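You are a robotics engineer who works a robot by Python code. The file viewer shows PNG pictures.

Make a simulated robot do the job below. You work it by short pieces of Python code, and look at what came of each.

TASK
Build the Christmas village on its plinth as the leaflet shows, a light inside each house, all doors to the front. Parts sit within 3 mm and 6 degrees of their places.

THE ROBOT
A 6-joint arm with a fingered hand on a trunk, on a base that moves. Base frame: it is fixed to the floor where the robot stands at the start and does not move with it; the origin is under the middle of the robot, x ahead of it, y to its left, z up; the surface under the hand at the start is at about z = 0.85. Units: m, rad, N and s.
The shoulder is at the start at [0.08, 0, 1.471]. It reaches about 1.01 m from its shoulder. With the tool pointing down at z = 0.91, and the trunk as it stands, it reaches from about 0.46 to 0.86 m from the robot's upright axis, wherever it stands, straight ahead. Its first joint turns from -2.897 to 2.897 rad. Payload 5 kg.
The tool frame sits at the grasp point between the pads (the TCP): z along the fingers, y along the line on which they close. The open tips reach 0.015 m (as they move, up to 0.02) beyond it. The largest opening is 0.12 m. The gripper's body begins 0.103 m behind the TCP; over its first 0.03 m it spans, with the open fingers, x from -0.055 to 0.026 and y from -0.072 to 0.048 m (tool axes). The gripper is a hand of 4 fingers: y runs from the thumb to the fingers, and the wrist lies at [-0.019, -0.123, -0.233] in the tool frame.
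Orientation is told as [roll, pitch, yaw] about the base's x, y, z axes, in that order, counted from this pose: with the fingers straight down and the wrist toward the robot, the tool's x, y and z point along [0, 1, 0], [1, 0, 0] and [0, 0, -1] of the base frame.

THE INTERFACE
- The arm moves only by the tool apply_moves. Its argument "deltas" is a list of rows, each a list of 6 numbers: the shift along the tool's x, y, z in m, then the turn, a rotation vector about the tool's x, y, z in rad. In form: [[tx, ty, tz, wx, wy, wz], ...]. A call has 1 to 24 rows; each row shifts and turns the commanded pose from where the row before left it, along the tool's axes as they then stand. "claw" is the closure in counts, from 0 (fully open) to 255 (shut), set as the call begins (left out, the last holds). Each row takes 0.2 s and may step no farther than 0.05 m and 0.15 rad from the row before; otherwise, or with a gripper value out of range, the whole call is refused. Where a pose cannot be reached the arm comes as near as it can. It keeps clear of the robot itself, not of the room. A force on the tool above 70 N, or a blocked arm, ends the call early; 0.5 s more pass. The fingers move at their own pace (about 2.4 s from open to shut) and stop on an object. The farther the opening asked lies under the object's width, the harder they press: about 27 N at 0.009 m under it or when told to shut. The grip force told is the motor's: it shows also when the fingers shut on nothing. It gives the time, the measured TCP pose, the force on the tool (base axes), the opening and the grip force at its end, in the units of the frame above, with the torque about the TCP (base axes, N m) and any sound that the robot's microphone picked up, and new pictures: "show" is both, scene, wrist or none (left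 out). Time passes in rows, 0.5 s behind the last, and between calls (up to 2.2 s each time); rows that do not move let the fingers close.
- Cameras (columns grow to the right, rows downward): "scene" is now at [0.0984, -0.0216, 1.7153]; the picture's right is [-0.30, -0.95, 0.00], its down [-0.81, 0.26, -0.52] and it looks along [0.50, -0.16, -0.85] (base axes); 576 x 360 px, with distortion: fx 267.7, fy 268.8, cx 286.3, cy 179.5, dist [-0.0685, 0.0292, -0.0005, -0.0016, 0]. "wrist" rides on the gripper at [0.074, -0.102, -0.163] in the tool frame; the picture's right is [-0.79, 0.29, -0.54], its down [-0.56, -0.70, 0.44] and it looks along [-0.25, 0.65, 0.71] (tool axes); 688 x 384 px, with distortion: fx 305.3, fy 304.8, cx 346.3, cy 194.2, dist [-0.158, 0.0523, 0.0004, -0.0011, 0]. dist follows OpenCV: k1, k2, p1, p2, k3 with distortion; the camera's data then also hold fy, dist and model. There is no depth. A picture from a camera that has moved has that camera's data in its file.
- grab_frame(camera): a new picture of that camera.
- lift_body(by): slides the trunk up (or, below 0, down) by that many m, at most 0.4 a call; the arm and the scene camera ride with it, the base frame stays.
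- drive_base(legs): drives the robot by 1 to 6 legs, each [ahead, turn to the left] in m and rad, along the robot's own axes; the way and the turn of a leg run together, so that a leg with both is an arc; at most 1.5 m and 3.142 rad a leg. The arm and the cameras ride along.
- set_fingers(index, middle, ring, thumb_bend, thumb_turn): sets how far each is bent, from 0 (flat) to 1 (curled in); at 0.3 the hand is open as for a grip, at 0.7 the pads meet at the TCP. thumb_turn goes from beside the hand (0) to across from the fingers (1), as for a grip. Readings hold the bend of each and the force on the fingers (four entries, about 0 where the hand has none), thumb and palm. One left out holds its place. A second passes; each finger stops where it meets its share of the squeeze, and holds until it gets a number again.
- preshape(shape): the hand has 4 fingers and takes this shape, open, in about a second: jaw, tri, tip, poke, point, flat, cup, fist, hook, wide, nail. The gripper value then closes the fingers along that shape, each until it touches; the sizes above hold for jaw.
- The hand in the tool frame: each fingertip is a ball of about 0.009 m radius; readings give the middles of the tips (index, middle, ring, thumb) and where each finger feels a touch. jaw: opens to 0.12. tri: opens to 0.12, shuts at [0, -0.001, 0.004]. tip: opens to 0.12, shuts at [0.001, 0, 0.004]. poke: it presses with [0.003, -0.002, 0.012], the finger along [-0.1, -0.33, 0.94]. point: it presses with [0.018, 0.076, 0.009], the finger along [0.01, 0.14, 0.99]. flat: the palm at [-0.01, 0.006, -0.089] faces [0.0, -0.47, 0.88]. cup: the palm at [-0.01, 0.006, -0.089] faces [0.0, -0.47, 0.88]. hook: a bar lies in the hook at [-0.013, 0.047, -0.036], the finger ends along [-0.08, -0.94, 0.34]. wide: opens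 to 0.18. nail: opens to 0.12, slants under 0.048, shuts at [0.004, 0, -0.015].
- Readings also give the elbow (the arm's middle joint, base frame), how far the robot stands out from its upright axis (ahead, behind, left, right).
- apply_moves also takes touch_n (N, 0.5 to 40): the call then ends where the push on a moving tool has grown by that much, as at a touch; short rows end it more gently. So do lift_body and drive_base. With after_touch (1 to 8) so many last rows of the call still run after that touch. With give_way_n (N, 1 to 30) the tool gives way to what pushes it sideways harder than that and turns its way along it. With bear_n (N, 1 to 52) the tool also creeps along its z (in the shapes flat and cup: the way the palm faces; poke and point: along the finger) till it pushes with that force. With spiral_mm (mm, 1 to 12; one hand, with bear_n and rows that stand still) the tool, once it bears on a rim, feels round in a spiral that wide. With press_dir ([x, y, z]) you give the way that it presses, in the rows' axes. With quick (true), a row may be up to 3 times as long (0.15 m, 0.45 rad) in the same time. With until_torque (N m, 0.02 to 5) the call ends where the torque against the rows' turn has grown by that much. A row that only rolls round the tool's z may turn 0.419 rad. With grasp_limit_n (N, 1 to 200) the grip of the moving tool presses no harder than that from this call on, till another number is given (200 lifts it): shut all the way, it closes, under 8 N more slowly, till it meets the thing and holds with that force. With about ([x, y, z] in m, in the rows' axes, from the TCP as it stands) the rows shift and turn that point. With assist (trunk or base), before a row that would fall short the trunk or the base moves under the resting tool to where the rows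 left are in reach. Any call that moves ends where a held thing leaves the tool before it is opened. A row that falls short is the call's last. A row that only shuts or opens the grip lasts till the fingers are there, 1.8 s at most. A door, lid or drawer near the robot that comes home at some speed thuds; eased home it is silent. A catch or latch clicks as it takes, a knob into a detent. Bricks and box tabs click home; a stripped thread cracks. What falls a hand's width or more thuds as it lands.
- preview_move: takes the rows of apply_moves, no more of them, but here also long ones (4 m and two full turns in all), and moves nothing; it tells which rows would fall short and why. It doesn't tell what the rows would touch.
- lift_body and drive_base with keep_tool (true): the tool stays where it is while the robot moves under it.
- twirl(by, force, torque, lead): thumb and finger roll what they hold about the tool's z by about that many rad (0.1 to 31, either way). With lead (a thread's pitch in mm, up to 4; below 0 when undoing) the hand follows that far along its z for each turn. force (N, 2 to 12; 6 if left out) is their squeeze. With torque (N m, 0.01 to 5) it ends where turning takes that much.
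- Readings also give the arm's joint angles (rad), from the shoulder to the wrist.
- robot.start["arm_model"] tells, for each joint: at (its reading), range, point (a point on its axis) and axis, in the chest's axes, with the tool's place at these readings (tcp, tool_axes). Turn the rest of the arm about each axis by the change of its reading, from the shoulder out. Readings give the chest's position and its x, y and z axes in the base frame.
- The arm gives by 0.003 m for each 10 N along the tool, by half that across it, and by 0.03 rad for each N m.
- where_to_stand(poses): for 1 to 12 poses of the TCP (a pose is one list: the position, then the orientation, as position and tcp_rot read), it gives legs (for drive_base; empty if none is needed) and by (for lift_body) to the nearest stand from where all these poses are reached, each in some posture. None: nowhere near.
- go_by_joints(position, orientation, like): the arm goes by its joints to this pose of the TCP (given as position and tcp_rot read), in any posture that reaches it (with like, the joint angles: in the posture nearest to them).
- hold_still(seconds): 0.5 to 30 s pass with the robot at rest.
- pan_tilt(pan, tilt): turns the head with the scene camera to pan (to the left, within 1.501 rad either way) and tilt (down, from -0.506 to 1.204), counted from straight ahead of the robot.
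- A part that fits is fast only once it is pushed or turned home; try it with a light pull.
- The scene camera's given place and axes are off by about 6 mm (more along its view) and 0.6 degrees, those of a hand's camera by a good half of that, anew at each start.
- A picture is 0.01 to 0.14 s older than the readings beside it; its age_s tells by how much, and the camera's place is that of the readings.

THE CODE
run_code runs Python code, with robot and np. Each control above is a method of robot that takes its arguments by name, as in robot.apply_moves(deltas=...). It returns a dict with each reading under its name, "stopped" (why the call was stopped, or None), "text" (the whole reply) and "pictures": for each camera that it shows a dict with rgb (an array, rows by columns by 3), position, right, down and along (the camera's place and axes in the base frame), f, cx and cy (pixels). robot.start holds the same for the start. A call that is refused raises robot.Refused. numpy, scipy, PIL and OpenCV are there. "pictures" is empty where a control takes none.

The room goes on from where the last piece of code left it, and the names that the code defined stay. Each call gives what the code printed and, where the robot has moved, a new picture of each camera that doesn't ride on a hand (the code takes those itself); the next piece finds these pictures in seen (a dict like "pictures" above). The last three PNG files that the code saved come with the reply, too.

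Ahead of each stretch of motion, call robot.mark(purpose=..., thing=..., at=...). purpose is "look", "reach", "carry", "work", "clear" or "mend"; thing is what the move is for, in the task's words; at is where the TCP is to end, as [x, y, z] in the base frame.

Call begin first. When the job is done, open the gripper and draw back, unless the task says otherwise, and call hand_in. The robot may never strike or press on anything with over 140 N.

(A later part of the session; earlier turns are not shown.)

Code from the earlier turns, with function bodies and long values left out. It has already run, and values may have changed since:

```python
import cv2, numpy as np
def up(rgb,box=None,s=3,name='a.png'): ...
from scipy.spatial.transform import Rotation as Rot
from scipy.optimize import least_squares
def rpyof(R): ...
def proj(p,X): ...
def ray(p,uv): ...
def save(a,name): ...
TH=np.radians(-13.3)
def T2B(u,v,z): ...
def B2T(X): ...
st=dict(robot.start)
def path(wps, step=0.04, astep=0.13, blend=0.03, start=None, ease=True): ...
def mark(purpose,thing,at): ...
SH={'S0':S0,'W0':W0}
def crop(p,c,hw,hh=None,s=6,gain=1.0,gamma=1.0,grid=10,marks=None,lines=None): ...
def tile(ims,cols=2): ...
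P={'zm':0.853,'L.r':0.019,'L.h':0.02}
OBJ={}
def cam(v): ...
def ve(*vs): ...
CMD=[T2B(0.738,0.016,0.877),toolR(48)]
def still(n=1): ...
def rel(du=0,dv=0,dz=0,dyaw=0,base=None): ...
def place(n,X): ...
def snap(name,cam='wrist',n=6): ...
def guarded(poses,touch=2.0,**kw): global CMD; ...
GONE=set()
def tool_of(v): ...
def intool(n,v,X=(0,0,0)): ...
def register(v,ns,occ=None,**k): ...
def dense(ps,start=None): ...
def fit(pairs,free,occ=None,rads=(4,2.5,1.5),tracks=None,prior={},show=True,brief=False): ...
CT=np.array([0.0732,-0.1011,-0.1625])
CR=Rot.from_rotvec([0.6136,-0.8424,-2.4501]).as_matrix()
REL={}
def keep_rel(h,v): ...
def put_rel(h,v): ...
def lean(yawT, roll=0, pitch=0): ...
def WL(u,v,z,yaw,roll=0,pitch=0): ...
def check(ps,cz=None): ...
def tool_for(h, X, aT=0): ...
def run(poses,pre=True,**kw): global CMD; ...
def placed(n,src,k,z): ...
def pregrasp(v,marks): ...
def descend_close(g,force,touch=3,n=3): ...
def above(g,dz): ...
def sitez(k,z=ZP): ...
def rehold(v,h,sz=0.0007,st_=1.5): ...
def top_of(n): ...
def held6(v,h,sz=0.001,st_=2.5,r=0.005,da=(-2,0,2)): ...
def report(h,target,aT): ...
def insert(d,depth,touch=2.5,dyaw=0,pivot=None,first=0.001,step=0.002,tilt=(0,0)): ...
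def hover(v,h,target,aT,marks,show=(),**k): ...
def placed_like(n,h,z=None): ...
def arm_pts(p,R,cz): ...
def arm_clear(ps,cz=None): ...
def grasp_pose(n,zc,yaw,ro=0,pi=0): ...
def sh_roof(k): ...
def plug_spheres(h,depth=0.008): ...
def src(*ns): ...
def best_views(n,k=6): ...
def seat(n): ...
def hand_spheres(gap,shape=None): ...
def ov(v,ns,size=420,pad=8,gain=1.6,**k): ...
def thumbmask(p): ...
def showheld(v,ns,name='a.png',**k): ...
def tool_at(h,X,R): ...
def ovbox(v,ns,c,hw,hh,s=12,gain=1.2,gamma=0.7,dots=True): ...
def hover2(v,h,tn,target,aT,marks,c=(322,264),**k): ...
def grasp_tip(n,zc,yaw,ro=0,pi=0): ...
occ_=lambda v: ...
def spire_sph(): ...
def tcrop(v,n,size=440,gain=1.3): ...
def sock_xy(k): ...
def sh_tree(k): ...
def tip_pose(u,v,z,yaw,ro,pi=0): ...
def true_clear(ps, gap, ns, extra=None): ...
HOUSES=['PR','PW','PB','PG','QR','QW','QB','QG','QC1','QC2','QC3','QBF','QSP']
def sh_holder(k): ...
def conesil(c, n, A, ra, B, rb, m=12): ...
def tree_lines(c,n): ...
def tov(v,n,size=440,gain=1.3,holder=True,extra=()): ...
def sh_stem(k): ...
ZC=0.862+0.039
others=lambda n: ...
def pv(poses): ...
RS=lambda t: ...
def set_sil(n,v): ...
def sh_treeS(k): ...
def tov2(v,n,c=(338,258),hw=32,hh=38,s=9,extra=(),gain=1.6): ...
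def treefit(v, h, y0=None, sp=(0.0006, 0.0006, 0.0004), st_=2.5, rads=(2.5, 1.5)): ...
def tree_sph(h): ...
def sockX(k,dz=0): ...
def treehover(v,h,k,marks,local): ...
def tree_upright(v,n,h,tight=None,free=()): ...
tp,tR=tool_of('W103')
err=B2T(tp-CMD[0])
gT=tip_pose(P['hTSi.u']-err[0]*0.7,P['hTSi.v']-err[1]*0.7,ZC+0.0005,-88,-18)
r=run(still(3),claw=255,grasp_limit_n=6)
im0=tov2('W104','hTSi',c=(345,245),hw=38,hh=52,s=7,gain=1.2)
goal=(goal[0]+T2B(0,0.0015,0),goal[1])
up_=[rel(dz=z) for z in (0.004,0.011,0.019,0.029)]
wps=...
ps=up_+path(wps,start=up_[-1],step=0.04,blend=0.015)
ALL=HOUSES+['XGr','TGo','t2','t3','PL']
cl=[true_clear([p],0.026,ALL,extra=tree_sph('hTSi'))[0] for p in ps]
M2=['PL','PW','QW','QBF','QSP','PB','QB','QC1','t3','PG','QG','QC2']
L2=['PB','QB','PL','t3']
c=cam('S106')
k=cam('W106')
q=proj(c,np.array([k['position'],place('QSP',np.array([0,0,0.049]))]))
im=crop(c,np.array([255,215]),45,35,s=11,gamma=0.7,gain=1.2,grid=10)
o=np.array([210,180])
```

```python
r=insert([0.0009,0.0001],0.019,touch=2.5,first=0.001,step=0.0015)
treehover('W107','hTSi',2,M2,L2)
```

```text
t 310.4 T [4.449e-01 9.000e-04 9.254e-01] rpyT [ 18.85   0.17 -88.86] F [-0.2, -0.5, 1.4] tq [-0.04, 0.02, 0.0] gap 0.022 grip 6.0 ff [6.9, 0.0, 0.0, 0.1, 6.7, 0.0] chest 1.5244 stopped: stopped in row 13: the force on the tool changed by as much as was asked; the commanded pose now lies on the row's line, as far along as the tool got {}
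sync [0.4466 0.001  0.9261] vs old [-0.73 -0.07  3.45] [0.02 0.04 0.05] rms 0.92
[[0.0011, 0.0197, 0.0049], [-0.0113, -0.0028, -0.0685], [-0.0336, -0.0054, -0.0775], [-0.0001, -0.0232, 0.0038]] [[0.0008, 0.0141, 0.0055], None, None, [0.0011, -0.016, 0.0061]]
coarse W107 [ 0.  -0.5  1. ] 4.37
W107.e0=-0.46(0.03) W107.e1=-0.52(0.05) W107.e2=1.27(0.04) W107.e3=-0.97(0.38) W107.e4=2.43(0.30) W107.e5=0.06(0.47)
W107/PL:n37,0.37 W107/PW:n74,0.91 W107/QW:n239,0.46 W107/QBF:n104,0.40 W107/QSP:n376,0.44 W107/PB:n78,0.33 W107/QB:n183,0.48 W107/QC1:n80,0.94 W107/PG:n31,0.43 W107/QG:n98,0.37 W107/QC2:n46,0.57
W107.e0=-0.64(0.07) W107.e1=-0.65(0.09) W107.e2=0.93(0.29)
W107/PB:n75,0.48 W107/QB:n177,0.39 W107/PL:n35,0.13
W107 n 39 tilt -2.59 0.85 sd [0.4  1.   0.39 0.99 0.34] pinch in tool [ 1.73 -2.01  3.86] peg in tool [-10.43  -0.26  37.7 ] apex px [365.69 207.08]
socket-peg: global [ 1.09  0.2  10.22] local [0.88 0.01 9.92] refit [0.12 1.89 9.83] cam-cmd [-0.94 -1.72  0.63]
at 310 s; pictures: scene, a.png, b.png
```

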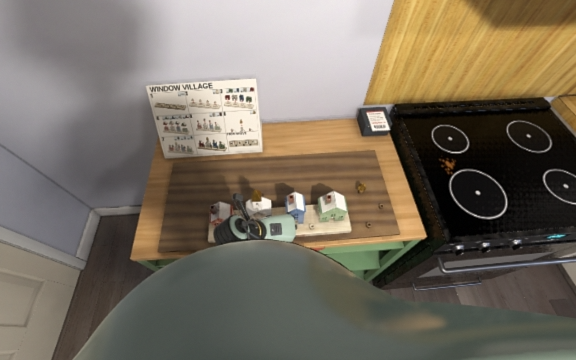

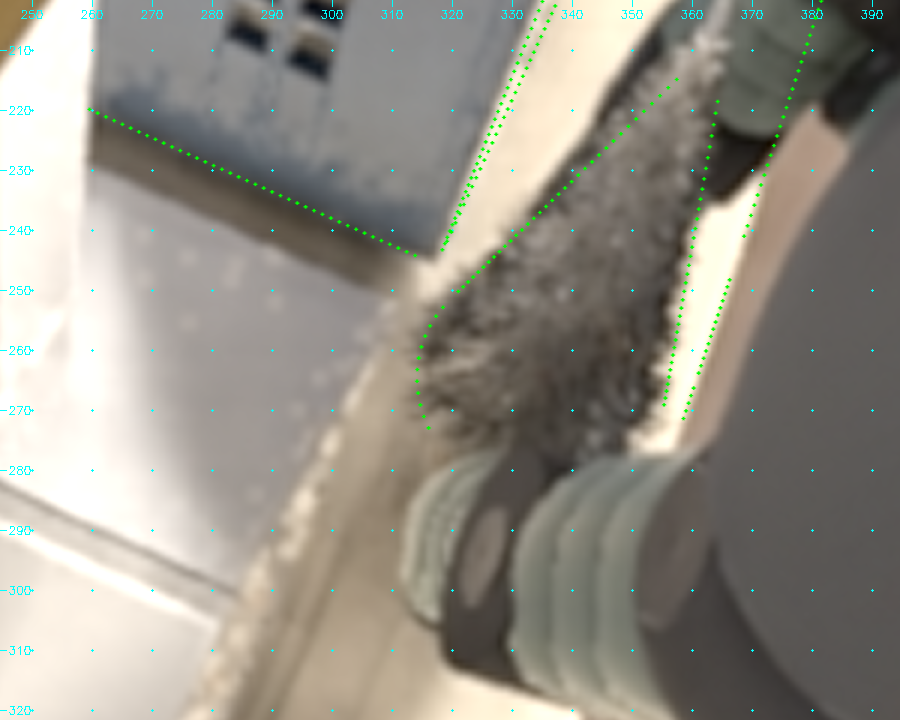

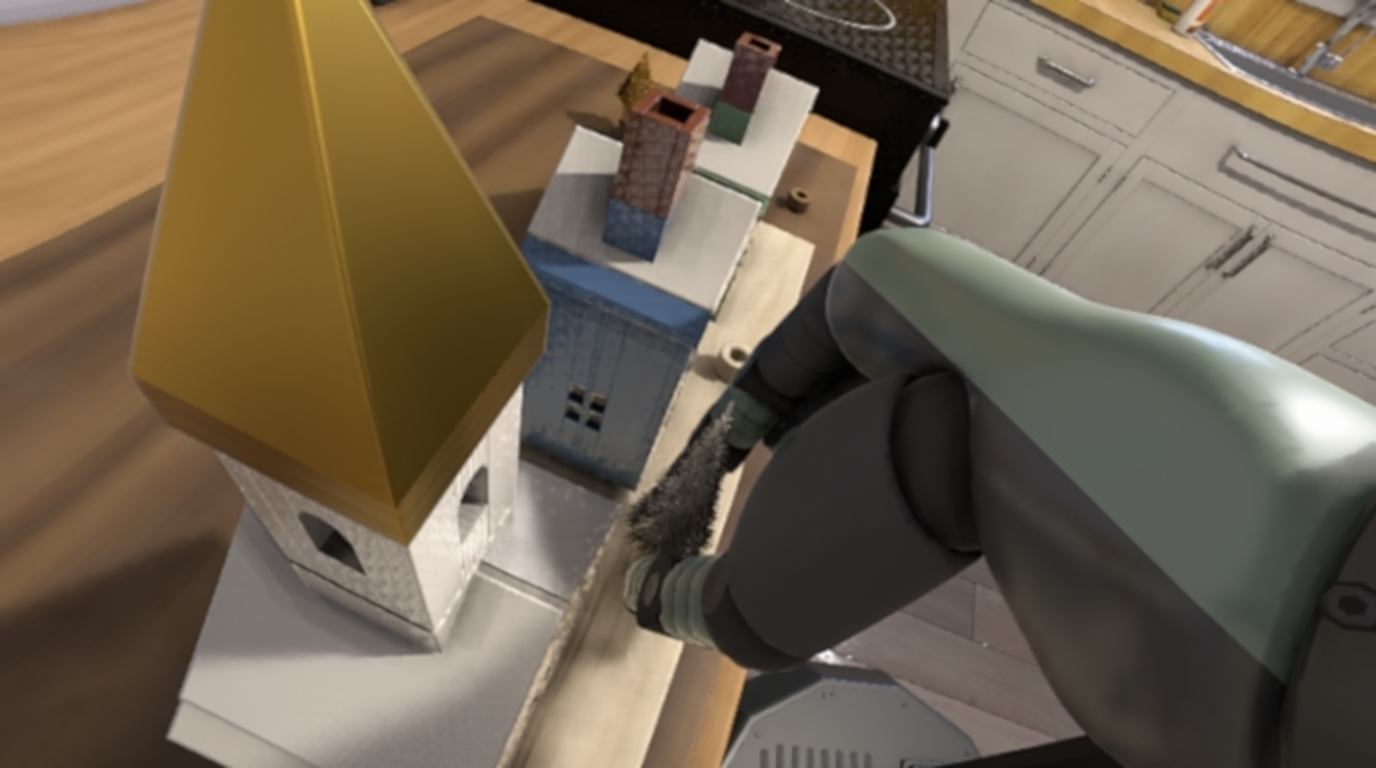

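```python
OBJ['XSi']=('tree','TSi');s=sock_xy(2);P['XSi.u'],P['XSi.v'],P['XSi.a'],P['XSi.z']=s[0],s[1],0,0.885
gT=tip_pose(P['TGo.u'],P['TGo.v'],ZC-0.0005,-80,-17);pre=above(gT,0.03);g0=B2T(gT[0])
c0=B2T(CMD[0])
w_clear=[WL(0.437,c0[1],0.95,-89,-18),WL(0.417,c0[1]-0.003,0.965,-89,-16)]
w_reach=[WL(0.418,-0.09,0.967,-88,-12),WL(0.426,-0.23,0.965,-86,-13),WL(0.47,-0.33,0.96,-82,-15),WL(0.555,g0[1]-0.003,0.95,-80,-17),pre]
pc=path(w_clear,step=0.018,blend=0.008);pr=path(w_reach,start=pc[-1],step=0.044,blend=0.02)
ALL=HOUSES+['XGr','XSi','TGo','t3','PL']
print(len(pc),len(pr),pv(pc+pr+[gT]),check(pc+pr),arm_clear(pc+pr+[gT]))
for p in pc+pr: print(np.round(B2T(p[0]),3),true_clear([p],0.045,ALL)[:2])
print(true_clear(dense(pc+pr),0.045,ALL))
```

```text
4 12 ok (0.198, 0.1556) [('QC2', 41), ('QC1', 44)]
[0.443 0.001 0.935] [('PB', np.float64(8.6)), ('XSi', np.float64(8.9))]
[0.436 0.001 0.95 ] [('XSi', np.float64(13.0)), ('PB', np.float64(16.1))]
[ 0.423 -0.001  0.96 ] [('XSi', np.float64(19.8)), ('PB', np.float64(28.8))]
[ 0.417 -0.002  0.965] [('XSi', np.float64(24.1)), ('PB', np.float64(35.0))]
[ 0.417 -0.025  0.966] [('XSi', np.float64(13.9)), ('QB', np.float64(34.0))]
[ 0.418 -0.066  0.966] [('XSi', np.float64(27.8)), ('PB', np.float64(36.5))]
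[ 0.419 -0.108  0.967] [('QG', np.float64(29.4)), ('PG', np.float64(32.3))]
[ 0.421 -0.149  0.966] [('QG', np.float64(27.1)), ('PG', np.float64(29.3))]
[ 0.424 -0.19   0.966] [('QG', np.float64(25.0)), ('PG', np.float64(26.4))]
[ 0.428 -0.231  0.965] [('QG', np.float64(25.7)), ('PG', np.float64(27.1))]
[ 0.443 -0.27   0.963] [('QG', np.float64(13.5)), ('PG', np.float64(16.3))]
[ 0.46  -0.307  0.961] [('QG', np.float64(30.1)), ('PG', np.float64(36.0))]
[ 0.487 -0.328  0.958] [('QG', np.float64(46.8)), ('PG', np.float64(52.2))]
[ 0.528 -0.325  0.953] [('QG', np.float64(42.8)), ('PG', np.float64(47.9))]
[ 0.567 -0.322  0.943] [('TGo', np.float64(25.8)), ('QG', np.float64(40.6))]
[ 0.583 -0.32   0.934] [('TGo', np.float64(17.9)), ('QG', np.float64(45.1))]
[('PB', np.float64(7.3)), ('XSi', np.float64(8.1)), ('PW', np.float64(9.2))]
at 310 s; pictures: scene
```

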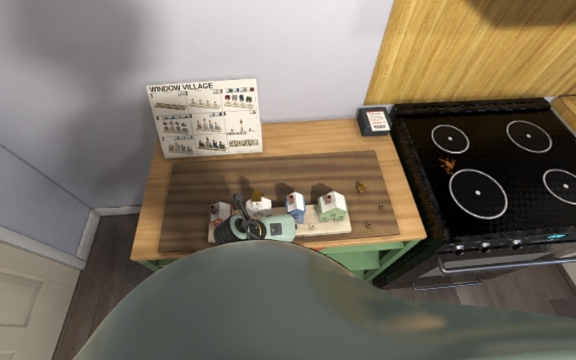

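```python
w_reach=[WL(0.418,-0.09,0.967,-88,-12),WL(0.425,-0.26,0.965,-86,-13),WL(0.47,-0.335,0.96,-82,-15),WL(0.555,g0[1]-0.003,0.95,-80,-17),pre]
pr=path(w_reach,start=pc[-1],step=0.044,blend=0.02)
print(true_clear(pr,0.045,ALL));assert pv(pc+pr+[gT])=='ok'
mark('clear','silver tree',pc[-1][0])
run(still(1),claw=158);TIGHT=None
snap('W108',n=10)
run(pc)
snap('W109',n=10)
mark('reach','gold tree',gT[0])
run(pr)
snap('W110',n=10);cam('W110');up(SH['W110']['rgb'],None,2,'a.png')
tree_upright('W110','TGo','hTGo')
register('W108',M2);register('W109',M2)
save(tile([tov2('W110','hTGo',c=(330,275),hw=32,hh=32,s=8,gain=1.3),ovbox('W108',[],(345,248),38,52,s=6,dots=False),tov('W109','XSi',holder=False,extra=['t2'],size=560)],3),'b.png')
```

```text
[('XSi', np.float64(13.8)), ('TGo', np.float64(17.9)), ('QG', np.float64(23.8))]
t 312.0 T [4.452e-01 9.000e-04 9.251e-01] rpyT [ 18.85   0.17 -88.86] F [-0.7, 0.6, -0.4] tq [0.03, 0.01, -0.01] gap 0.0434 grip 0.0 ff [0.0, 0.0, 0.0, 0.1, 0.0, 0.0] chest 1.5244 stopped: None {}
t 313.2 T [ 0.4171 -0.0029  0.9656] rpyT [ 16.27   0.   -88.92] F [-1.1, -0.2, -0.7] tq [0.01, 0.04, -0.01] gap 0.0436 grip 0.0 ff [0.0, 0.1, 0.0, 0.1, 0.0, 0.0] chest 1.5244 stopped: None {}
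t 316.1 T [ 0.5825 -0.3208  0.9339] rpyT [ 16.73   0.4  -79.98] F [0.4, 0.3, -0.9] tq [-0.01, 0.01, 0.0] gap 0.0436 grip 0.0 ff [0.0, 0.1, 0.0, 0.0, 0.0, 0.0] chest 1.5244 stopped: None {}
hTGo.u=584.91(0.32) hTGo.v=-318.15(0.39)
W110/hTGo:n18,0.49
coarse W108 [0. 0. 1.] 4.64
W108.e0=-0.16(0.05) W108.e1=-0.25(0.07) W108.e2=1.21(0.04) W108.e3=-0.55(0.48) W108.e4=1.39(0.37) W108.e5=0.10(0.52)
W108/PL:n40,0.28 W108/PW:n69,0.74 W108/QW:n171,0.39 W108/QBF:n47,0.91 W108/QSP:n160,0.20 W108/PB:n62,0.38 W108/QB:n174,0.44 W108/QC1:n58,1.05 W108/PG:n32,0.36 W108/QG:n96,0.28 W108/QC2:n45,0.53
coarse W109 [ 0.5  0.  -1. ] 4.43
W109.e0=0.21(0.13) W109.e1=-0.19(0.10) W109.e2=-0.36(0.08) W109.e3=-1.10(0.49) W109.e4=0.34(0.52) W109.e5=-0.36(0.61)
W109/PL:n77,0.14 W109/PW:n66,0.65 W109/QW:n151,0.54 W109/QBF:n31,0.29 W109/QSP:n123,0.42 W109/PB:n86,0.33 W109/QB:n148,0.38 W109/QC1:n51,0.68 W109/t3:n40,0.45 W109/PG:n41,0.21 W109/QG:n114,0.47 W109/QC2:n41,0.83
at 316 s; pictures: scene, a.png, b.png
```

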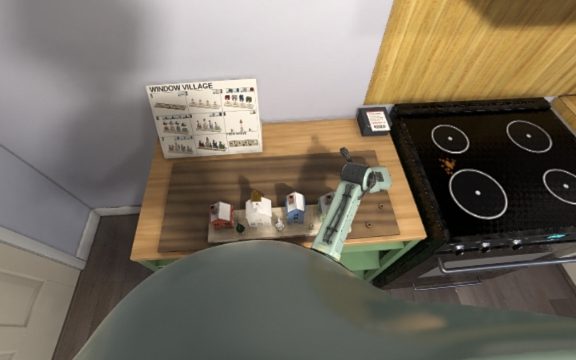

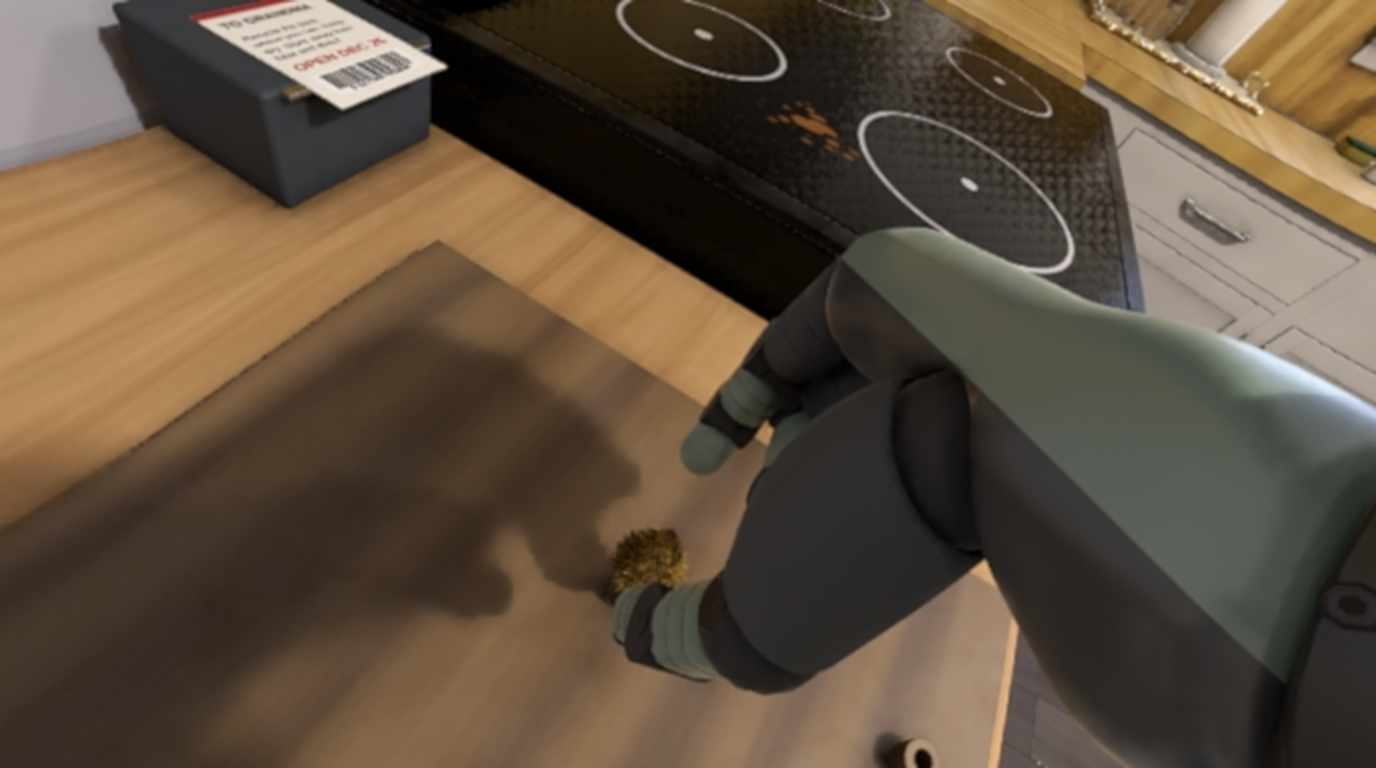

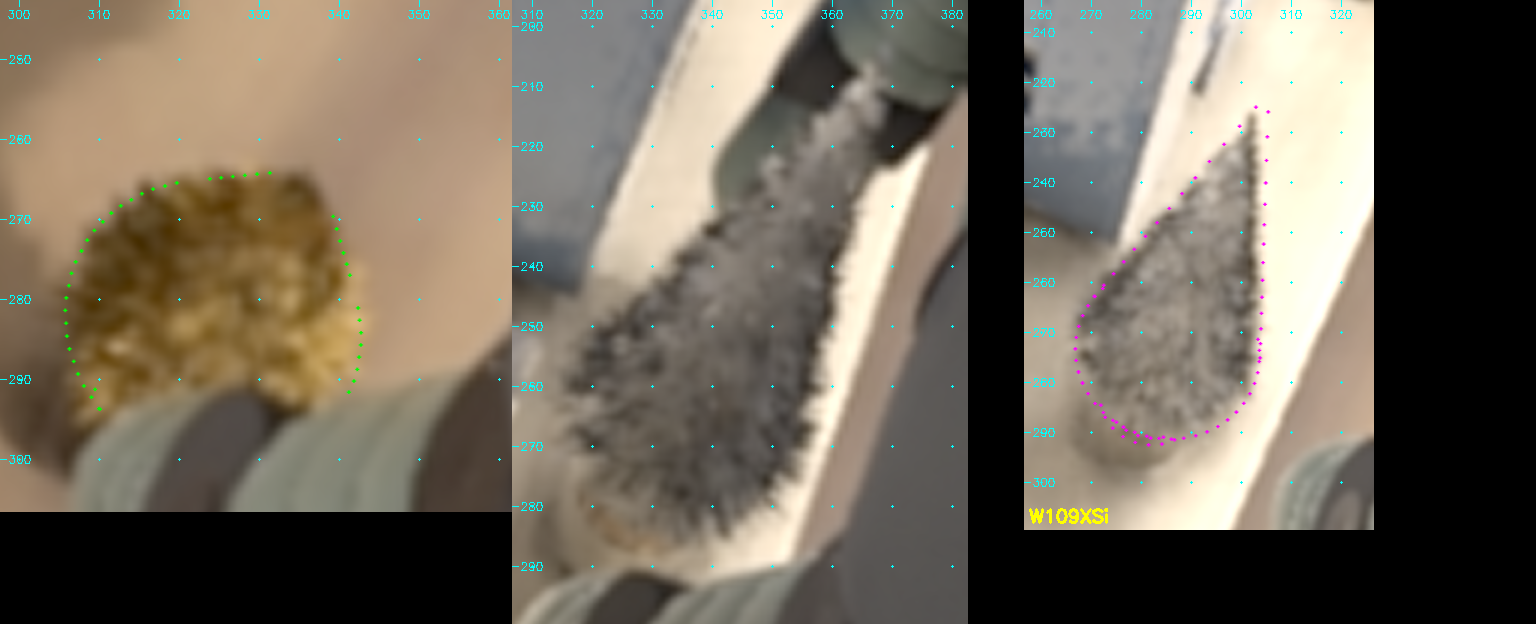

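```python
tp,tR=tool_of('W110');err=B2T(tp-CMD[0]);print(err)
gT=tip_pose(P['hTGo.u']-err[0]*0.7,P['hTGo.v']-err[1]*0.7,ZC,-80,-17)
r=guarded(path([gT],step=0.005,ease=False),3);assert not r['stopped']
snap('W111',n=10)
r=run(still(3),claw=255,grasp_limit_n=6);print(r['fingertips'],r.get('touch'))
snap('W112',n=10);cam('W111');cam('W112')
tree_upright('W111','TGo','hTGo',free=('TGo.r','TGo.ra'));keep_rel('hTGo','W111');GONE.add('TGo')
print('upright peg',intool('hTGo','W111',(0,0,0.003)),intool('hTGo','W111',(0,0,0.039)))
im0=tov2('W111','hTGo',c=(336,264),hw=30,hh=32,s=9,gain=1.3)
TIGHT=SH['W95']['tight'];SH['W112']['tight']=TIGHT
treefit('W111','hTGo');treefit('W112','hTGo')
save(tile([im0,tov2('W112','hTGo',c=(336,264),hw=30,hh=32,s=9,gain=1.3)]),'a.png')
```

```text
[ 4.81476227e-04 -1.63017460e-03 -1.14976516e-05]
t 317.7 T [ 0.5823 -0.3181  0.9038] rpyT [ 16.79   0.4  -79.98] F [0.5, -0.3, 0.2] tq [-0.02, -0.02, 0.0] gap 0.0436 grip 0.0 ff [0.1, 0.0, 0.0, 0.0, 0.1, 0.0] chest 1.5244 stopped: None {}
[[0.0003, 0.0326, 0.0055], [-0.0113, -0.0048, -0.0563], [-0.0332, -0.0079, -0.0658], [-0.0002, -0.033, 0.0038]] None
t 319.6 T [ 0.5822 -0.3183  0.9042] rpyT [ 16.9    0.34 -79.98] F [0.2, -1.0, 0.9] tq [-0.06, 0.01, -0.03] gap 0.0196 grip 6.1 ff [6.2, 0.0, 0.0, 0.0, 5.6, 0.1] chest 1.5244 stopped: None {}
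[[0.0005, 0.0196, 0.0056], [-0.0103, -0.0049, -0.0645], [-0.0333, -0.0066, -0.0741], [0.0006, -0.0229, 0.0044]] [[-0.0001, 0.0139, 0.0079], None, None, [0.0003, -0.0154, 0.0053]]
hTGo.u=585.09(0.25) hTGo.v=-318.35(0.32) TGo.r=14.39(0.24) TGo.ra=0.48(0.42)
W111/hTGo:n36,0.49
upright peg [-0.00868681  0.00019979  0.03776077] [ 1.68856396e-03 -3.25957216e-05  3.28907557e-03]
W111 n 36 tilt 0.88 -0.22 sd [0.58 0.67 0.38 1.09 0.95] pinch in tool [1.62 0.07 3.23] peg in tool [-8.54 -0.22 37.77] apex px [351.99 238.47]
W112 n 16 tilt 1.59 -0.68 sd [0.88 1.41 0.39 2.06 1.44] pinch in tool [ 1.46 -0.39  3.32] peg in tool [-8.36 -1.11 37.95] apex px [352.47 239.01]
at 320 s; pictures: scene, a.png
```

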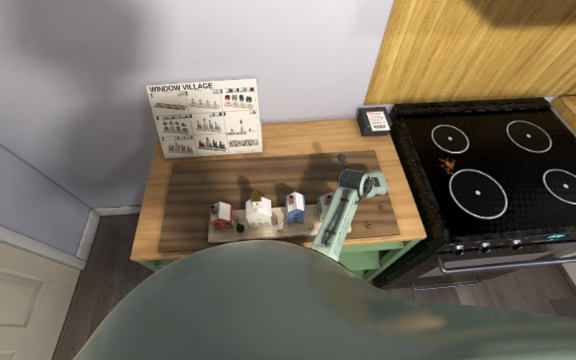

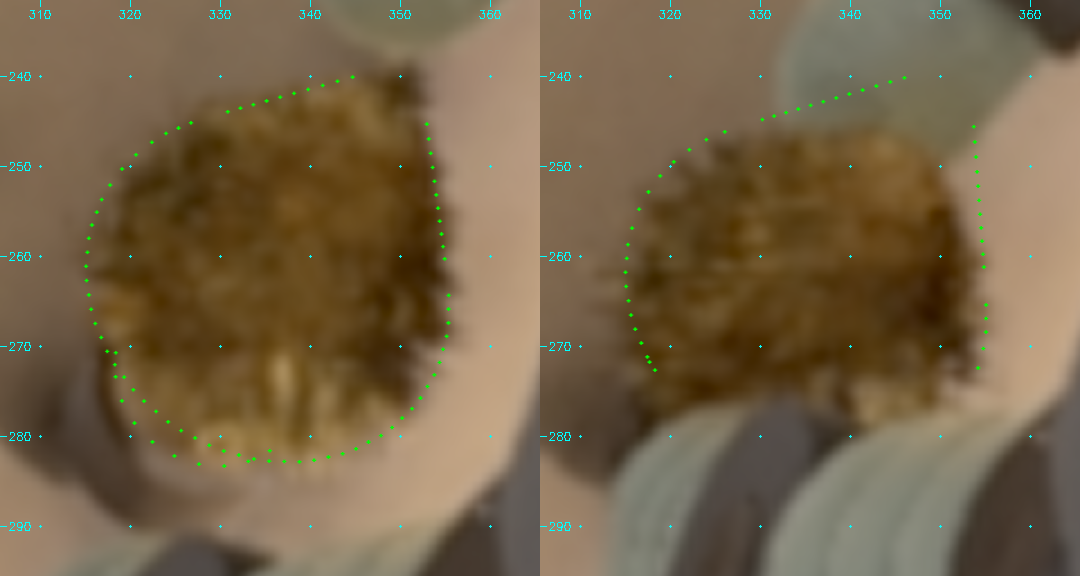

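```python
snap('W113',n=6);SH['W113']['tight']=TIGHT;cam('W113')
print(SH['W113']['st']['fingertips'],SH['W113']['st']['touch']);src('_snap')
f=robot.grab_frame(camera='wrist');print({k:f[k] for k in f if k!='pictures' and k in('t','fingertips','touch','finger_gap','grip_force')})
save(tile([ovbox(v,[],(336,264),30,32,s=9,gain=1.4,dots=False) for v in ['W111','W112','W113']],3),'a.png')
```

```text
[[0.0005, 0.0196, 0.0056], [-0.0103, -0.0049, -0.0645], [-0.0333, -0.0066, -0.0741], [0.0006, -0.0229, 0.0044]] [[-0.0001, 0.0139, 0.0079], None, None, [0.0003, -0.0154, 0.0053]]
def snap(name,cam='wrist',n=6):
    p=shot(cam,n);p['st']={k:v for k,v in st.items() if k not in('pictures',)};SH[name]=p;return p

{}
at 320 s; pictures: a.png
```

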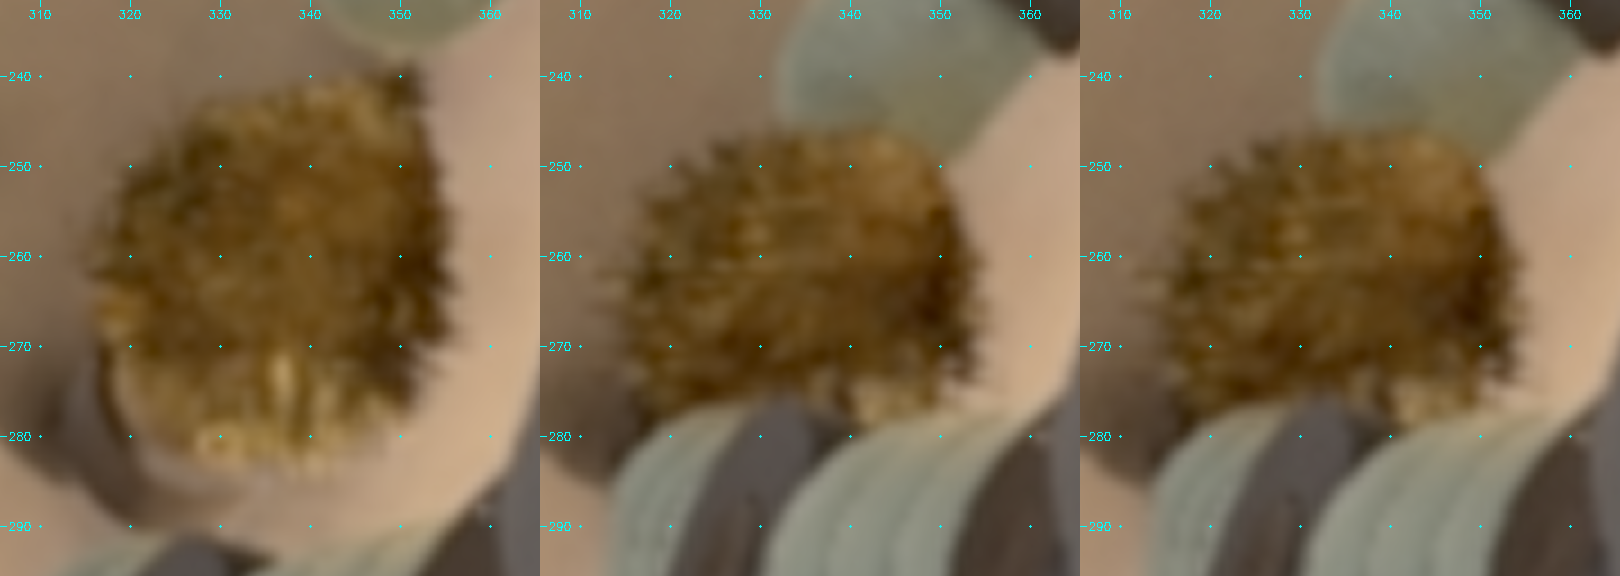

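```python
g=(CMD[0]+CMD[1]@np.array([0.0003,0.0020,0])+[0,0,-0.0008],CMD[1])
mark('mend','gold tree',g[0])
run(still(1)+[g],claw=170)
snap('W114',n=8)
r=run(still(3),claw=255,grasp_limit_n=5);print(r['fingertips'],r.get('touch'))
snap('W115',n=8);cam('W114');cam('W115')
save(tile([ovbox(v,[],(336,264),30,32,s=9,gain=1.4,dots=False) for v in ['W111','W114','W115']],3),'a.png')
```

```text
t 321.5 T [ 0.5849 -0.3202  0.9041] rpyT [ 16.96   0.34 -79.98] F [1.0, -0.3, -0.4] tq [-0.05, -0.02, 0.01] gap 0.0399 grip 0.1 ff [0.1, 0.0, 0.1, 0.0, 0.0, 0.0] chest 1.5244 stopped: None {}
t 323.4 T [ 0.5847 -0.32    0.904 ] rpyT [ 16.96   0.34 -79.98] F [0.1, 1.9, 0.6] tq [-0.01, 0.02, 0.02] gap 0.0242 grip 5.4 ff [3.4, 0.0, 0.0, 0.0, 4.3, 0.0] chest 1.5244 stopped: None {}
[[0.0009, 0.021, 0.0057], [-0.0111, -0.004, -0.0659], [-0.0325, -0.007, -0.0752], [0.0006, -0.0204, 0.0036]] [[0.0003, 0.0137, 0.0055], None, None, [0.0, -0.0138, 0.0069]]
at 323 s; pictures: scene, a.png
```

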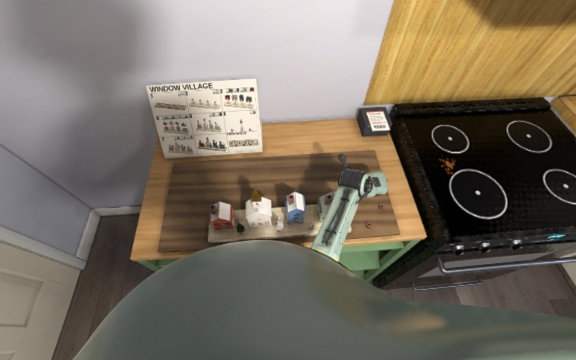

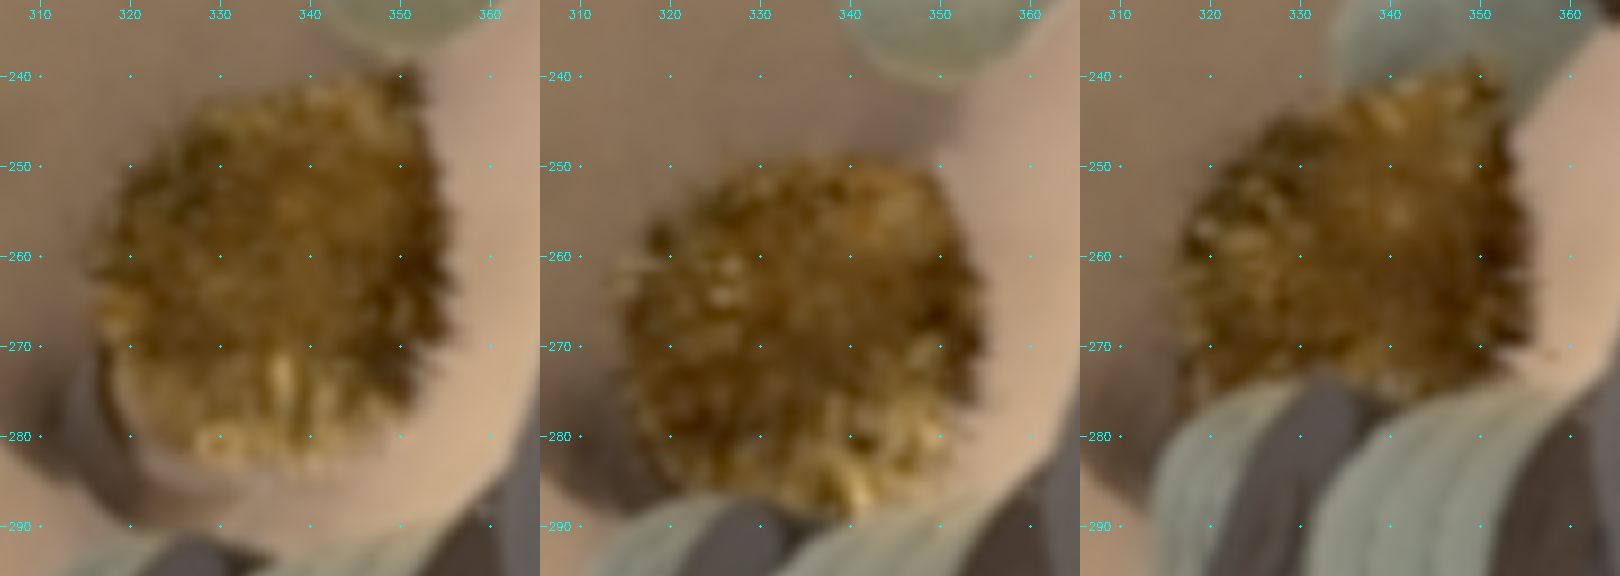

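```python
def matshift(v0,v1,box=(120,110,290,370)):
    # camera shift between two views, from the texture of the mat and its edges
    g=lambda v:(lambda a:(a-cv2.GaussianBlur(a,(0,0),6))/(cv2.GaussianBlur(a,(0,0),6)+5))(cv2.GaussianBlur(np.asarray(SH[v]['rgb'],np.float32).mean(2),(0,0),0.8))
    A,B=g(v0),g(v1);c0,c1=cam(v0),dict(cam(v1));out=[]
    for name,(x,y) in {'matcorner':(221,105),'boxcorner':(140,88),'holder':(468,362)}.items():
        x0,y0=int(x),int(y);T=A[y0-12:y0+13,x0-12:x0+13];S=B[y0-18:y0+19,x0-18:x0+19]
        if T.shape!=(25,25) or S.shape!=(37,37): continue
        R=cv2.matchTemplate(cv2.resize(S,None,fx=8,fy=8,interpolation=cv2.INTER_CUBIC),cv2.resize(T,None,fx=8,fy=8,interpolation=cv2.INTER_CUBIC),cv2.TM_CCOEFF_NORMED);j=np.unravel_index(R.argmax(),R.shape);out.append((name,j[1]/8-6,j[0]/8-6,round(float(R.max()),2)))
    return out
print(matshift('W111','W115'))
s=sock_xy(3);mark('carry','gold tree',tip_pose(s[0],s[1],0.9218,-89,-17)[0])
run([rel(dz=z) for z in (0.004,0.011,0.019,0.029)]);print(st['fingertips'],st['touch'])
snap('W116',n=10);cam('W116')
save(tile([ovbox(v,[],(336,264),30,32,s=9,gain=1.4,dots=False) for v in ['W111','W115','W116']],3),'a.png')
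save(np.concatenate([SH['W111']['rgb'],SH['W115']['rgb']]),'b.png')
```

```text
[('matcorner', np.float64(-0.875), np.float64(1.0), 1.0), ('boxcorner', np.float64(-1.0), np.float64(1.0), 1.0), ('holder', np.float64(0.625), np.float64(2.625), 1.0)]
t 324.7 T [ 0.5838 -0.3192  0.9321] rpyT [ 16.96   0.29 -80.03] F [-0.4, 0.3, -0.4] tq [0.01, 0.02, 0.02] gap 0.0242 grip 5.2 ff [3.7, 0.1, 0.1, 0.0, 3.7, 0.1] chest 1.5244 stopped: None {}
[[0.0009, 0.021, 0.0057], [-0.0116, -0.0035, -0.0665], [-0.0329, -0.0059, -0.0769], [0.0006, -0.0204, 0.0036]] [[0.0003, 0.0133, 0.0057], None, None, [-0.0002, -0.0137, 0.007]]
at 325 s; pictures: scene, a.png, b.png
```

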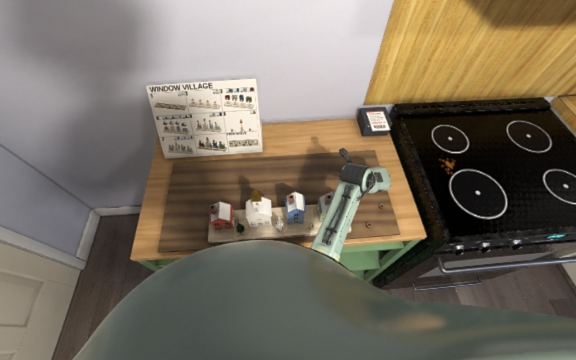

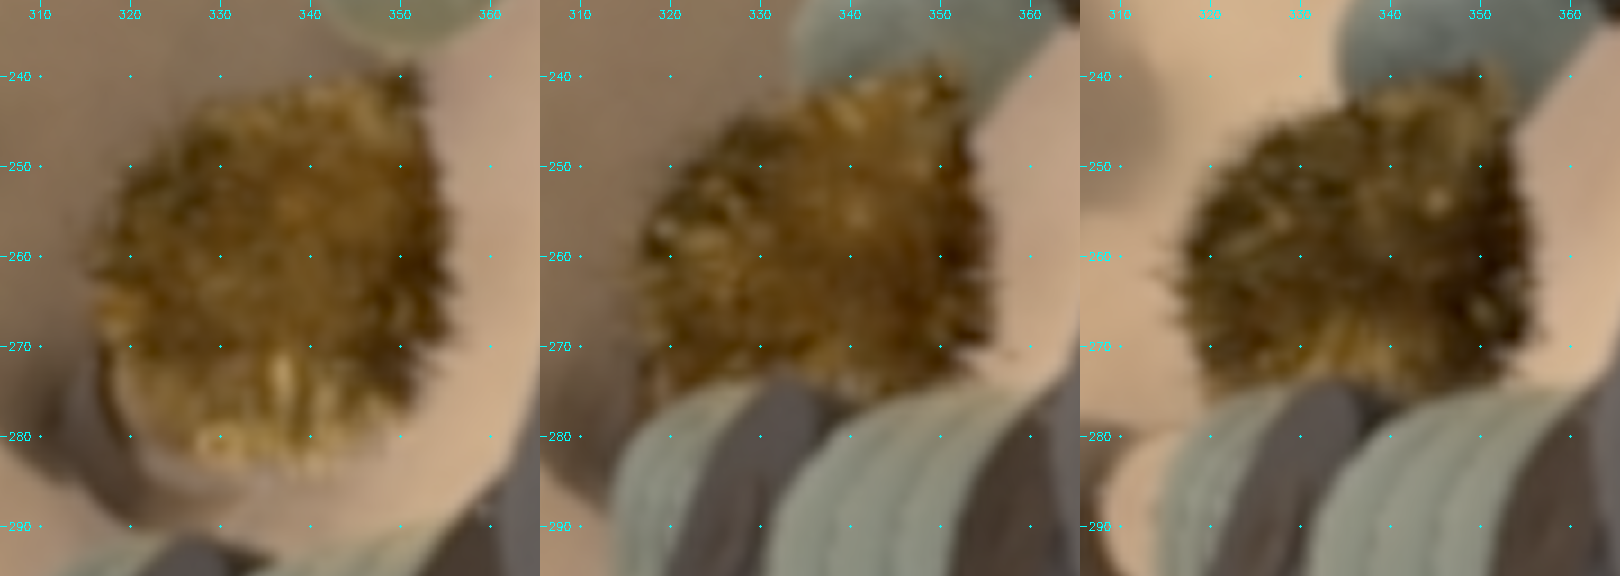

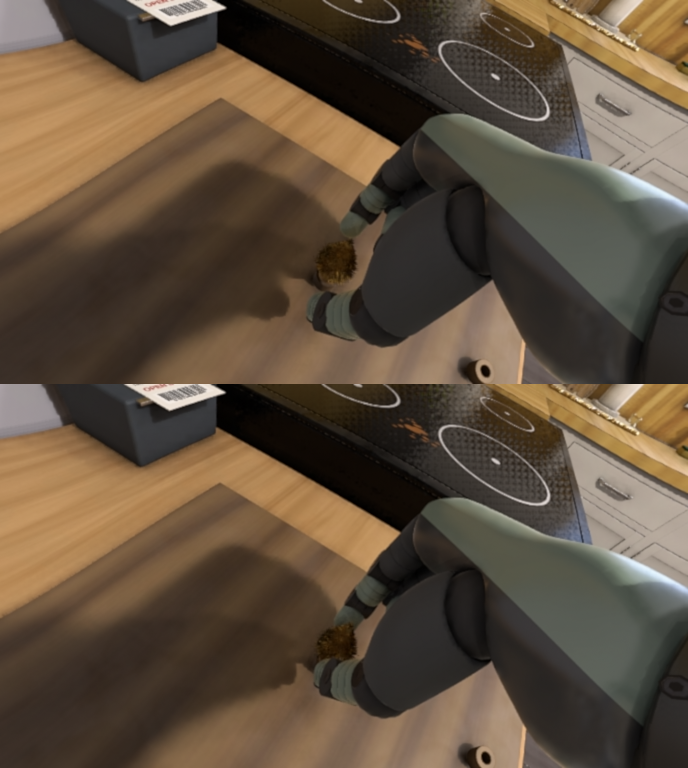

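```python
c0=cam('W111');obs={(221,105):((-0.875,1.0),0.862),(140,88):((-1.0,1.0),0.85),(468,362):((0.625,2.625),0.867)}
def onplane(c,uv,z):
    d=ray(c,uv)[0];return c['position']+d*(z-c['position'][2])/d[2]
X=np.array([onplane(c0,np.array(k,float),v[1]) for k,v in obs.items()]);print(np.round(B2T(X),3))
def res(t):
    return np.r_[(proj(c0,X-t*1e-3)-proj(c0,X)-np.array([v[0] for v in obs.values()])).ravel()/0.2,(t-T2B(0.64,-1.92,-0.8))/1.0]
t=least_squares(res,np.zeros(3));tR=tool_of('W111')[1];dt=tR.T@t.x*1e-3;print('shift tool',dt*1000,np.round(t.fun,2))
# upright pose in W111, in the tool frame
P['hTGo.u'],P['hTGo.v'],P['hTGo.z'],P['hTGo.tx'],P['hTGo.ty'],P['hTGo.a']=0.58509,-0.31835,0.862,0.,0.,0.
peg=intool('hTGo','W111',(0,0,0.002))-dt+[0,-0.0002,0];apex=intool('hTGo','W111',(0,0,P['TGo.h']))+[0.0003,-0.0001,0]
ax=(apex-peg)/np.linalg.norm(apex-peg);keep_rel('hTGo','W111');Ro=CR.T@REL['hTGo'][0]
Rn=Rot.from_rotvec(np.cross(Ro[:,2],ax)).as_matrix()@Ro;to=peg-Rn@[0,0,0.002];REL['hTGo']=(CR@Rn,CR@(to-CT))
print('peg',peg*1000,'tilt',np.degrees(np.cross(Ro[:,2],ax)))
put_rel('hTGo','W116');set_sil('hTGo','W116');save(tov2('W116','hTGo',c=(336,264),hw=30,hh=32,s=9,gain=1.3),'a.png')
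g=tool_for('hTGo',sockX(3,0.003),-10);print(B2T(g[0]),np.degrees(rpyof(Rot.from_euler('z',-TH).as_matrix()@g[1])))
goal=(g[0]+T2B(0.0003,0.0015,0),g[1]);OBJ['OTGo']=('holder','HO')
wps=[WL(0.56,-0.322,0.952,-80,-16),WL(0.47,-0.325,0.957,-83,-15),WL(0.426,-0.255,0.957,-87,-14),WL(0.424,-0.15,0.957,-89,-14),WL(0.431,-0.122,0.953,-90,-15.5),above(goal,0.006),goal]
ps=path(wps,step=0.04,blend=0.015)
ALL=HOUSES+['XGr','XSi','t3','PL']
print(len(ps),pv(ps+[above(goal,-0.017)]),check(ps),arm_clear(ps),true_clear(dense(ps+[above(goal,-0.016)]),0.026,HOUSES+['XSi'],extra=tree_sph('hTGo')))
cl=[true_clear([p],0.026,ALL,extra=tree_sph('hTGo'))[0] for p in ps];print(cl)
```

```text
[[ 0.773 -0.417  0.862]
 [ 0.863 -0.387  0.85 ]
 [ 0.457 -0.32   0.867]]
shift tool [0.36991628 2.00637194 0.34944081] [ 0.95 -0.22 -0.07 -0.73 -0.63  0.63  0.16 -0.01  0.56]
peg [-9.3492504  -2.00013759 38.36757474] tilt [ 1.77467233 -0.65376587  0.53855241]
[ 0.44502944 -0.11120718  0.94093761] [ 17.40475266  -1.48470475 -89.98276398]
11 ok (0.461, 0.1713) [('QC1', 53), ('XSi', 57)] [('QG', np.float64(6.2)), ('PG', np.float64(7.2)), ('PB', np.float64(9.0))]
[('QG', np.float64(44.0)), ('QG', np.float64(43.1)), ('QG', np.float64(44.6)), ('QG', np.float64(40.7)), ('QG', np.float64(24.2)), ('QG', np.float64(25.1)), ('QG', np.float64(20.7)), ('QG', np.float64(20.9)), ('QG', np.float64(19.8)), ('t3', np.float64(11.6)), ('t3', np.float64(3.0))]
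at 325 s; pictures: scene, a.png
```

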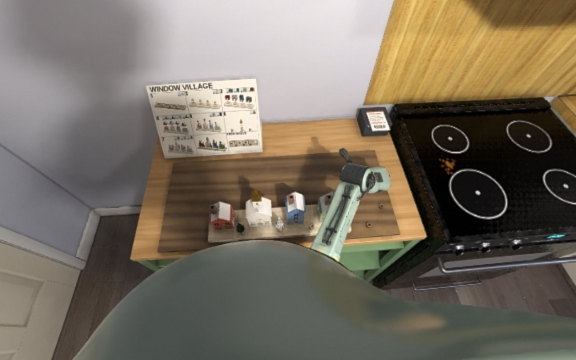

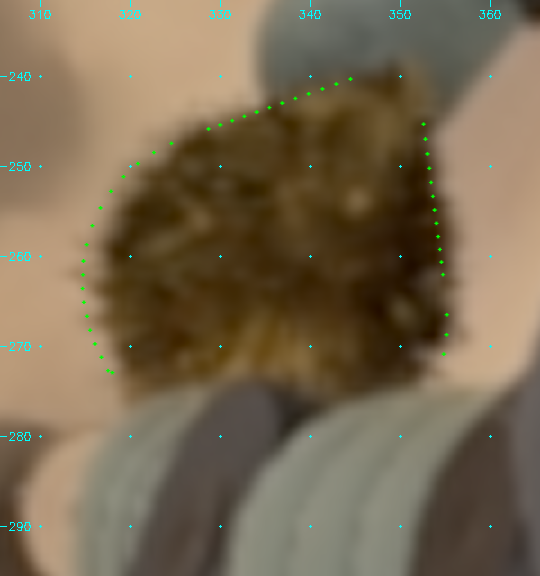

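```python
peg=peg+[-0.0003,0,0];ax=(apex-peg)/np.linalg.norm(apex-peg);Rn=Rot.from_rotvec(np.cross(Ro[:,2],ax)).as_matrix()@Ro;REL['hTGo']=(CR@Rn,CR@(peg-Rn@[0,0,0.002]-CT))
g=tool_for('hTGo',sockX(3,0.003),-10);goal=(g[0]+T2B(0.0003,0.0015,0),g[1])
ps=path(wps[:-2]+[above(goal,0.006),goal],step=0.04,blend=0.015)
run(ps)
M3=['PL','PB','QB','QC1','PG','QG','QC2','OTGr','OTSi'];L3=['PG','QG','PL','PB']
treehover('W117','hTGo',3,M3,L3)
put_rel('hTGo','W117');save(tile([tov2('W117','hTGo',c=(336,264),hw=30,hh=32,s=9,gain=1.3),ovbox('W116',[],(336,264),30,32,s=9,gain=1.3,dots=False)]),'c.png')
```

```text
t 327.6 T [ 0.4457 -0.1075  0.9422] rpyT [ 17.53  -1.2  -89.89] F [-0.4, -0.5, 0.7] tq [0.01, -0.03, 0.0] gap 0.0239 grip 4.9 ff [3.7, 0.1, 0.0, 0.0, 3.6, 0.0] chest 1.5244 stopped: None {}
coarse W117 [-1.5 -0.5 -1. ] 5.28
W117.e0=-1.97(0.10) W117.e1=-0.17(0.09) W117.e2=-0.65(0.10) W117.e3=1.84(0.59) W117.e4=2.62(0.59) W117.e5=1.26(0.67)
W117/PL:n61,0.19 W117/PB:n41,0.28 W117/QB:n345,0.32 W117/QC1:n143,0.56 W117/PG:n37,0.24 W117/QG:n153,0.56 W117/QC2:n55,0.97
W117.e0=-2.03(0.08) W117.e1=-0.03(0.08) W117.e2=-0.26(0.17)
W117/PG:n37,0.23 W117/QG:n152,0.49 W117/PL:n61,0.06 W117/PB:n40,0.19
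W117 n 22 tilt 1.13 0.76 sd [0.66 1.27 0.37 1.74 1.06] pinch in tool [ 1.36 -0.65  2.96] peg in tool [-9.72 -2.3  37.17] apex px [351.57 237.6 ]
socket-peg: global [ 0.63 -2.46 -5.5 ] local [ 0.64 -2.31 -5.11] refit [ 1.08 -2.66 -5.22] cam-cmd [-0.76  0.74  0.12]
at 328 s; pictures: scene, a.png, b.png, c.png
```

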